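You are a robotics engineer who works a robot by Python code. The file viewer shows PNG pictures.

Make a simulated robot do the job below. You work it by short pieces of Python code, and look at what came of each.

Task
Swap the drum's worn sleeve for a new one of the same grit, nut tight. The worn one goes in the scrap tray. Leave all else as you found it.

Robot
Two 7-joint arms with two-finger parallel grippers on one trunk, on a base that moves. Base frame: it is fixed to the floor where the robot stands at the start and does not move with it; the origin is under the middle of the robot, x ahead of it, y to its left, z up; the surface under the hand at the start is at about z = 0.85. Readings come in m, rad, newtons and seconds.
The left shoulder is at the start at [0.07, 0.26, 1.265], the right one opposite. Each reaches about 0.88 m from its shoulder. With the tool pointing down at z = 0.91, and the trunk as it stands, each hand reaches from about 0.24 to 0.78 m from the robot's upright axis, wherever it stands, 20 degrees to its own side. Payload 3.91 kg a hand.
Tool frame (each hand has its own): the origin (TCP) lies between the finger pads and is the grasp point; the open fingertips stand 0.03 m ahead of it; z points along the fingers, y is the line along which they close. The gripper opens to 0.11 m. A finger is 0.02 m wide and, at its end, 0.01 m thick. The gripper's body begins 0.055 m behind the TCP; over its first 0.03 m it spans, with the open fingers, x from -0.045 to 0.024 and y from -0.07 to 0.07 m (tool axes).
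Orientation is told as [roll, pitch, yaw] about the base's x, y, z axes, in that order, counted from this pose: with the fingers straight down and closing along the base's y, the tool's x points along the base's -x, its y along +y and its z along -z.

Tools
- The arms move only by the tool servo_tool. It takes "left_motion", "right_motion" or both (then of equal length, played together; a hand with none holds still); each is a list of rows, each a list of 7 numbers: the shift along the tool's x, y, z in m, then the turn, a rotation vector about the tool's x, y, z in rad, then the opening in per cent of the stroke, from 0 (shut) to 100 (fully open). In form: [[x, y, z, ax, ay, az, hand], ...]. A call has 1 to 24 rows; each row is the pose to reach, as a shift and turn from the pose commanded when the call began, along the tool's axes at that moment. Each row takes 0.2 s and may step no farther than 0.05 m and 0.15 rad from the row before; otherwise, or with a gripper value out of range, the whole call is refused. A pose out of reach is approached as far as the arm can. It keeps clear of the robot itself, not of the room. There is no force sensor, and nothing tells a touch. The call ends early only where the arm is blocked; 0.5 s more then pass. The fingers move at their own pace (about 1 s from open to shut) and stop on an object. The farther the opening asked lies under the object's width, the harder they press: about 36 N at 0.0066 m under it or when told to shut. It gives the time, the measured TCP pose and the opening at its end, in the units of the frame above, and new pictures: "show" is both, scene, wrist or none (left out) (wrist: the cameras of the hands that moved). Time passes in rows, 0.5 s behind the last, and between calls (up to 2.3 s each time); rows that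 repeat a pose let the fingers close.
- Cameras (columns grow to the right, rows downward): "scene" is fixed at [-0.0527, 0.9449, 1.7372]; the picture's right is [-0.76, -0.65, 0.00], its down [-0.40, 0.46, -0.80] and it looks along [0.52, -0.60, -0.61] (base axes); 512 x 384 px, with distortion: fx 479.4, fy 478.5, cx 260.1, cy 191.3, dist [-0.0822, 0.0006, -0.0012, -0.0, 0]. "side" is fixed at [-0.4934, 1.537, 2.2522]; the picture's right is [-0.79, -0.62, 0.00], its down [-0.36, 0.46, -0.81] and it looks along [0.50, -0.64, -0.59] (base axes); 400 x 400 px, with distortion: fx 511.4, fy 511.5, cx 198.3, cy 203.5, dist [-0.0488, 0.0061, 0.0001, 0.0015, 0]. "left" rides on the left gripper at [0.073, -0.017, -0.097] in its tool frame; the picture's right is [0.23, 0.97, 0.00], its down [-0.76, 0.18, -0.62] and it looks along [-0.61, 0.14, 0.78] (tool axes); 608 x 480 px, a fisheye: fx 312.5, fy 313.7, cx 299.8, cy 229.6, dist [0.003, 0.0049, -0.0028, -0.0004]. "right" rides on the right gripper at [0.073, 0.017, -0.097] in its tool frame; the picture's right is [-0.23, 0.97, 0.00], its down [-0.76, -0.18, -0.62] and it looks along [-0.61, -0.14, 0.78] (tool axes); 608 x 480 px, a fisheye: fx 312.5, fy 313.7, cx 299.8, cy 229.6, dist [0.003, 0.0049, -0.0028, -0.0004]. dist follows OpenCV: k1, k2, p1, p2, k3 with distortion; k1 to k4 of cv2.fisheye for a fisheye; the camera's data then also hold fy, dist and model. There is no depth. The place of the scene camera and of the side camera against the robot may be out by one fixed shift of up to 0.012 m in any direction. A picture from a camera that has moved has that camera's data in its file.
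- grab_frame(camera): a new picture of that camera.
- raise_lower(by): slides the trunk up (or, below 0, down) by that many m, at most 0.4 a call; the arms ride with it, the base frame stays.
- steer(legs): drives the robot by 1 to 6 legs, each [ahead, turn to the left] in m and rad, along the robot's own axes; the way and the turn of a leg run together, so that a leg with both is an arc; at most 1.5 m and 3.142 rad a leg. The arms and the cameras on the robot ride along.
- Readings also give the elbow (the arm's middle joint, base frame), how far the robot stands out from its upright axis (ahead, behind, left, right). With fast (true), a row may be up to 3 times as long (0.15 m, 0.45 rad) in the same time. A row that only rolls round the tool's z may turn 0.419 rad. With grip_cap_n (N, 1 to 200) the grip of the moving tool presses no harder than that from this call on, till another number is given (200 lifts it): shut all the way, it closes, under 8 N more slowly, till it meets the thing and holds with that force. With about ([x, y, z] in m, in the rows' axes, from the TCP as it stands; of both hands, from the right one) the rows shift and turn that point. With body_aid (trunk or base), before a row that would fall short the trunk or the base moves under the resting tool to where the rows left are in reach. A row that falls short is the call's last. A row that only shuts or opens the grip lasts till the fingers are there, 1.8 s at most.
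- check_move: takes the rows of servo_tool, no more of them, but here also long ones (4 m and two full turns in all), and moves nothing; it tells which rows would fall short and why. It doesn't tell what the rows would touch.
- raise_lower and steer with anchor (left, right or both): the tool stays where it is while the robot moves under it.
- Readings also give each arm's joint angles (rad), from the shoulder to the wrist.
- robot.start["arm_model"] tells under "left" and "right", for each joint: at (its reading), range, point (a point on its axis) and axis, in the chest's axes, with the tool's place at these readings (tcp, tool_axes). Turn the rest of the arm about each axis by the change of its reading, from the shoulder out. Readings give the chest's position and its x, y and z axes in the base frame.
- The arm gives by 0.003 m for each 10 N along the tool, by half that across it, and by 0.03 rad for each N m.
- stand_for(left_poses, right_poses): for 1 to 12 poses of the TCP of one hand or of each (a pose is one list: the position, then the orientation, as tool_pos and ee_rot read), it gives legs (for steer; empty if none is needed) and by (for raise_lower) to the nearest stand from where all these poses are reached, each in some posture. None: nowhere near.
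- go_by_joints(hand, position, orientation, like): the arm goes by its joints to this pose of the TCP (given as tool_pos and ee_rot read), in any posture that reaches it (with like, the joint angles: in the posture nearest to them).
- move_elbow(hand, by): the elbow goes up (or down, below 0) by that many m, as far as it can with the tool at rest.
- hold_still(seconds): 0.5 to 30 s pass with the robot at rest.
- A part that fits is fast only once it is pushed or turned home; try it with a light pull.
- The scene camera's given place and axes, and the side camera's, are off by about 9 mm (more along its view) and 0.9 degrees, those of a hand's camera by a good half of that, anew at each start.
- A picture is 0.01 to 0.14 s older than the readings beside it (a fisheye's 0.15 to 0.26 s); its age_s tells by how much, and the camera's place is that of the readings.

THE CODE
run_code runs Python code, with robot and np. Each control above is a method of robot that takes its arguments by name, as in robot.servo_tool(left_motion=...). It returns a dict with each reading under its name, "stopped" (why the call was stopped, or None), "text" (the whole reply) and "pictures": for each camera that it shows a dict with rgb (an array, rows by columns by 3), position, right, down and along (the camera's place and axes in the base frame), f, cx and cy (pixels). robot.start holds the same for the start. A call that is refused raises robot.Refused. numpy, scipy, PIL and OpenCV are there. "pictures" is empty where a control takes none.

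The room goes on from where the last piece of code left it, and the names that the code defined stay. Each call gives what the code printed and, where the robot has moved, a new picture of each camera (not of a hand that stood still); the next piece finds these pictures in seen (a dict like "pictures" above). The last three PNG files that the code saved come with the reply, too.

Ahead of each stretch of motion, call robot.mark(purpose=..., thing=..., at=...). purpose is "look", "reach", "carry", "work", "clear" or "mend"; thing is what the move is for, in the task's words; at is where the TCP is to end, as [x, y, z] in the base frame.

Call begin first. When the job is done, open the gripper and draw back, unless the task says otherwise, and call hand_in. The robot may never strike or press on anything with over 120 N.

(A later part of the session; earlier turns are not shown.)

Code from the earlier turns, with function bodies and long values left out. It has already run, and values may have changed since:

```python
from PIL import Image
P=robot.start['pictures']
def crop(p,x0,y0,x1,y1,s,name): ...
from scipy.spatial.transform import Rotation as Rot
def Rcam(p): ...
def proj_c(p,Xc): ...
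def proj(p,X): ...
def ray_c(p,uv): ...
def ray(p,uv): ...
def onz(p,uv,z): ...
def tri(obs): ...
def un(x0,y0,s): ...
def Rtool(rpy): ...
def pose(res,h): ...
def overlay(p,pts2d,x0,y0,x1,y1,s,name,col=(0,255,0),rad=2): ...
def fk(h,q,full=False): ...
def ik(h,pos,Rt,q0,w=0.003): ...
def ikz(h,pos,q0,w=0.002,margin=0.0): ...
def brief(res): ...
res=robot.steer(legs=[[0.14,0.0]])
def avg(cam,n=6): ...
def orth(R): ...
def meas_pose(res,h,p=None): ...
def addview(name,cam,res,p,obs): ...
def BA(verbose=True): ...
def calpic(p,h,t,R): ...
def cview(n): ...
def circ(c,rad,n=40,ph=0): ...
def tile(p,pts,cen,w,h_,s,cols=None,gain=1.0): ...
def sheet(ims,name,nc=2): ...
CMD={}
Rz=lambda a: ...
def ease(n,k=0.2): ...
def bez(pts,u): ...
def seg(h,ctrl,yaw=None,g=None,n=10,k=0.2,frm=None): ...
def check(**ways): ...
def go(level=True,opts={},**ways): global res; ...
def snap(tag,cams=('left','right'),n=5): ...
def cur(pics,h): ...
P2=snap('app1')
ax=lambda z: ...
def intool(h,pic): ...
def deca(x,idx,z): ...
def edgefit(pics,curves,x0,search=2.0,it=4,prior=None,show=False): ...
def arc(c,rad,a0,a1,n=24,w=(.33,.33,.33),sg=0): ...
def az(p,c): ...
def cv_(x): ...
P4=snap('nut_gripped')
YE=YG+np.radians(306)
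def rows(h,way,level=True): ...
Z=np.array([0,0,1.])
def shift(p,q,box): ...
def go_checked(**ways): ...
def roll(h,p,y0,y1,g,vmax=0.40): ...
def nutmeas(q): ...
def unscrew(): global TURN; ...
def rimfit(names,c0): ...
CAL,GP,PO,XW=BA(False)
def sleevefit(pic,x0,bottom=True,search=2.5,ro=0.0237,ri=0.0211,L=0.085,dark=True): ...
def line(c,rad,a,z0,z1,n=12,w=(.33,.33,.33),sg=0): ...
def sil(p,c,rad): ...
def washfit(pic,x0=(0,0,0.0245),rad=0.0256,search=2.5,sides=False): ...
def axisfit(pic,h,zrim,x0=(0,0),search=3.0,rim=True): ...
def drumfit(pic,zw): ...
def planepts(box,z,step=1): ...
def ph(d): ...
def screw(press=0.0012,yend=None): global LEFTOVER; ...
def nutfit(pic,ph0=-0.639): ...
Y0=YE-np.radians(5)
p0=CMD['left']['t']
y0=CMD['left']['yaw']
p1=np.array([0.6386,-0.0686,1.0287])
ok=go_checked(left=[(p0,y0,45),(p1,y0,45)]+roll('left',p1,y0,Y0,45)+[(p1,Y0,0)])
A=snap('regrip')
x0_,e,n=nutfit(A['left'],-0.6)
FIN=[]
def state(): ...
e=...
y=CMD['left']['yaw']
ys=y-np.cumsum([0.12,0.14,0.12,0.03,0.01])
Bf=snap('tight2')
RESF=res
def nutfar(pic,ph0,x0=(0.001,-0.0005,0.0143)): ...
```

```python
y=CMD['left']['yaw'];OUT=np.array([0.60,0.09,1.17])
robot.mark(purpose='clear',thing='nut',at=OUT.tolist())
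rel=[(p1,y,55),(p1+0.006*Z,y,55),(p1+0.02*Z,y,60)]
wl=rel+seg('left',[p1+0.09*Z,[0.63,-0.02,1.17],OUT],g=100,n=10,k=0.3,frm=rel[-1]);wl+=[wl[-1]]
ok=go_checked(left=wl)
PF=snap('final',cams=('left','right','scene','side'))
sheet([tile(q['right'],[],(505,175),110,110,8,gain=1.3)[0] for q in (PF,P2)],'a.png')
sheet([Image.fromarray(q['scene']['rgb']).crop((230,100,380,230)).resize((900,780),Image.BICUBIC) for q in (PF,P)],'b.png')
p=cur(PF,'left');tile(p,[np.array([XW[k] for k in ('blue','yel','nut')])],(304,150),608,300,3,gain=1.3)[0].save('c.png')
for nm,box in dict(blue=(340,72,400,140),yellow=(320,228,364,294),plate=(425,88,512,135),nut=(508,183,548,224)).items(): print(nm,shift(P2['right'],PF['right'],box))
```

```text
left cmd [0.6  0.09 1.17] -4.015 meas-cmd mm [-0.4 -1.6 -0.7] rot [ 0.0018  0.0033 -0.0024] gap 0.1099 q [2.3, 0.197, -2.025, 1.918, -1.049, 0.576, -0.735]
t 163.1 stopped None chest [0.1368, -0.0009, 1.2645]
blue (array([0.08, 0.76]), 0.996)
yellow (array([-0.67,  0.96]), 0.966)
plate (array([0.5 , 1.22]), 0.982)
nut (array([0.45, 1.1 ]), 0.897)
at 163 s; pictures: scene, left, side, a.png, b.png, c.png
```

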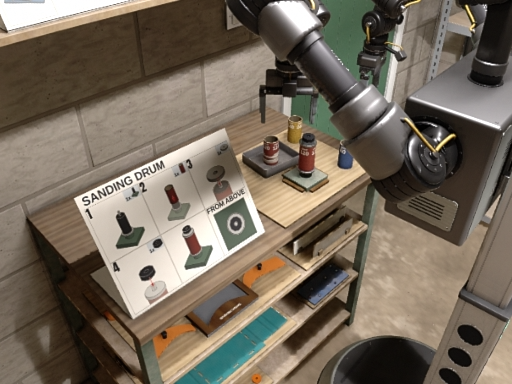

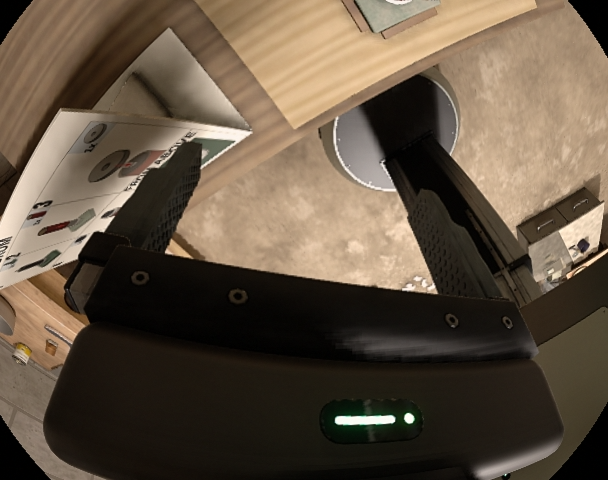

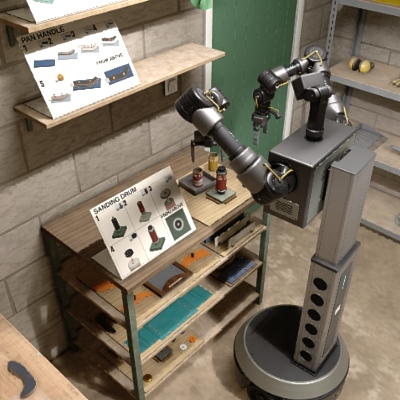

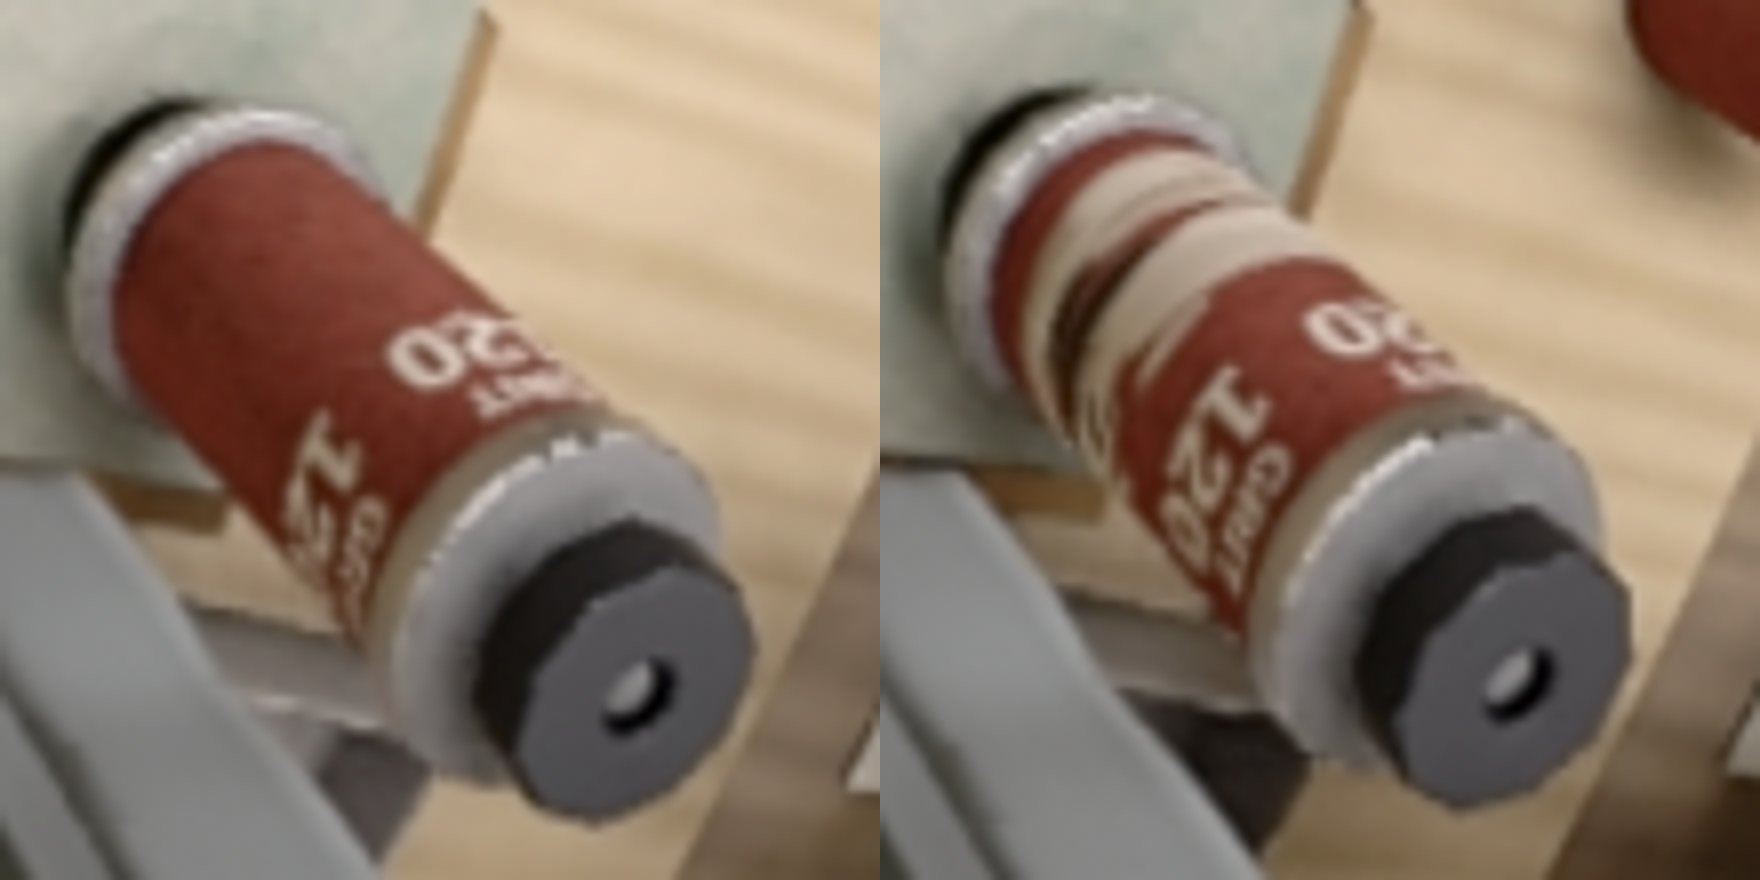

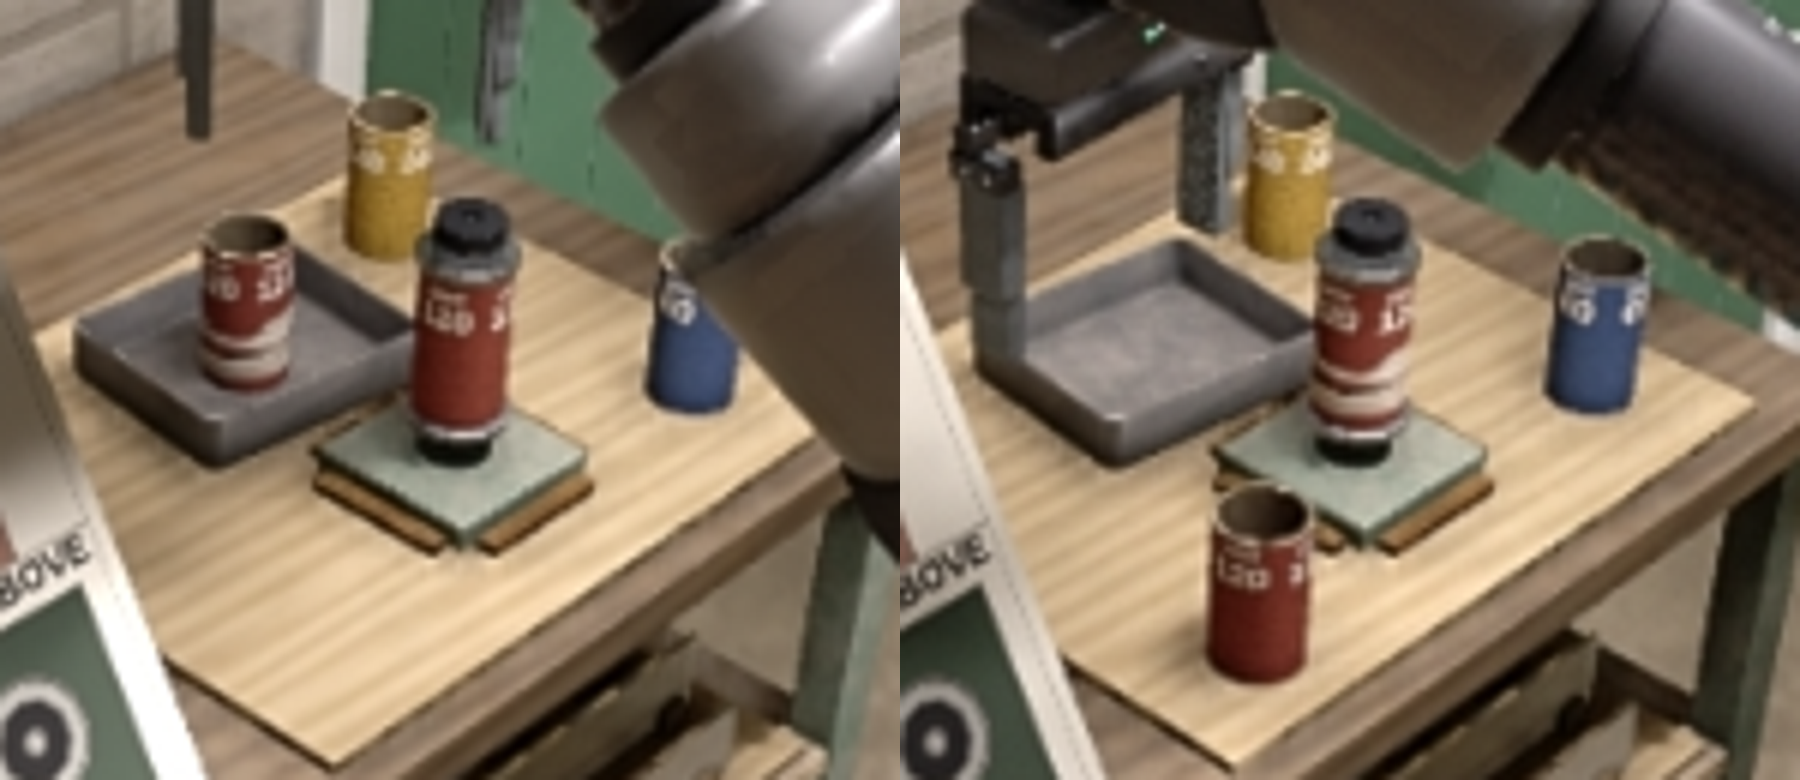

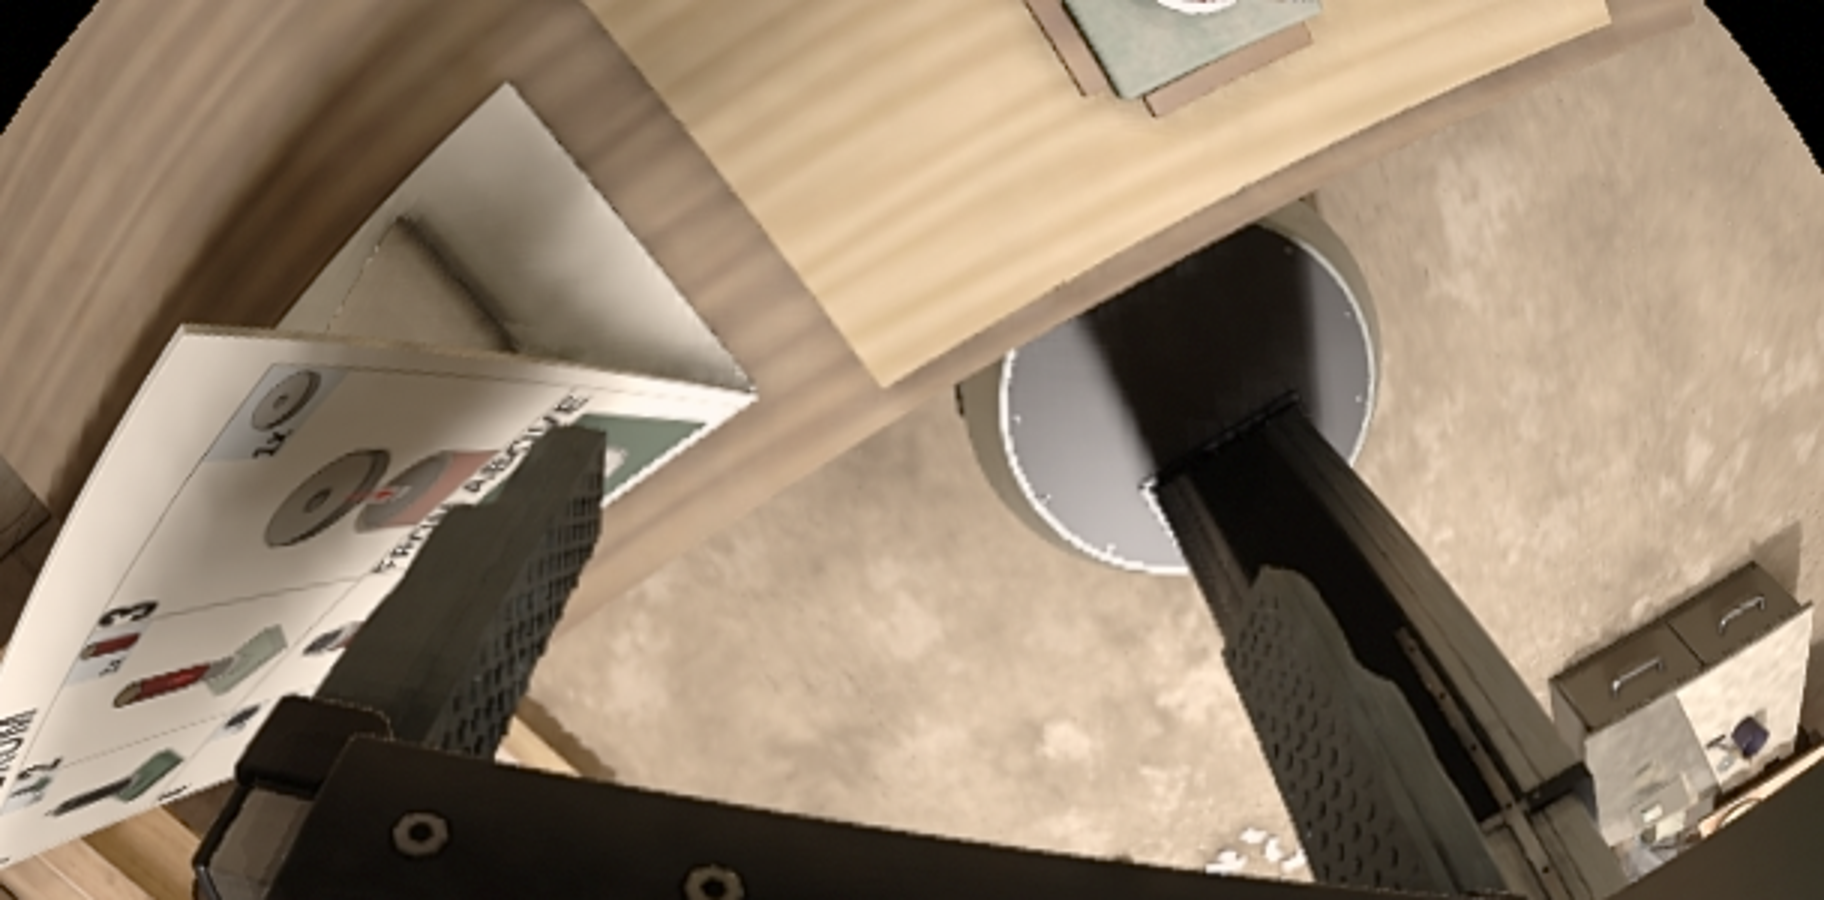

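Request:
hand_in()

```text
Handed in.
```

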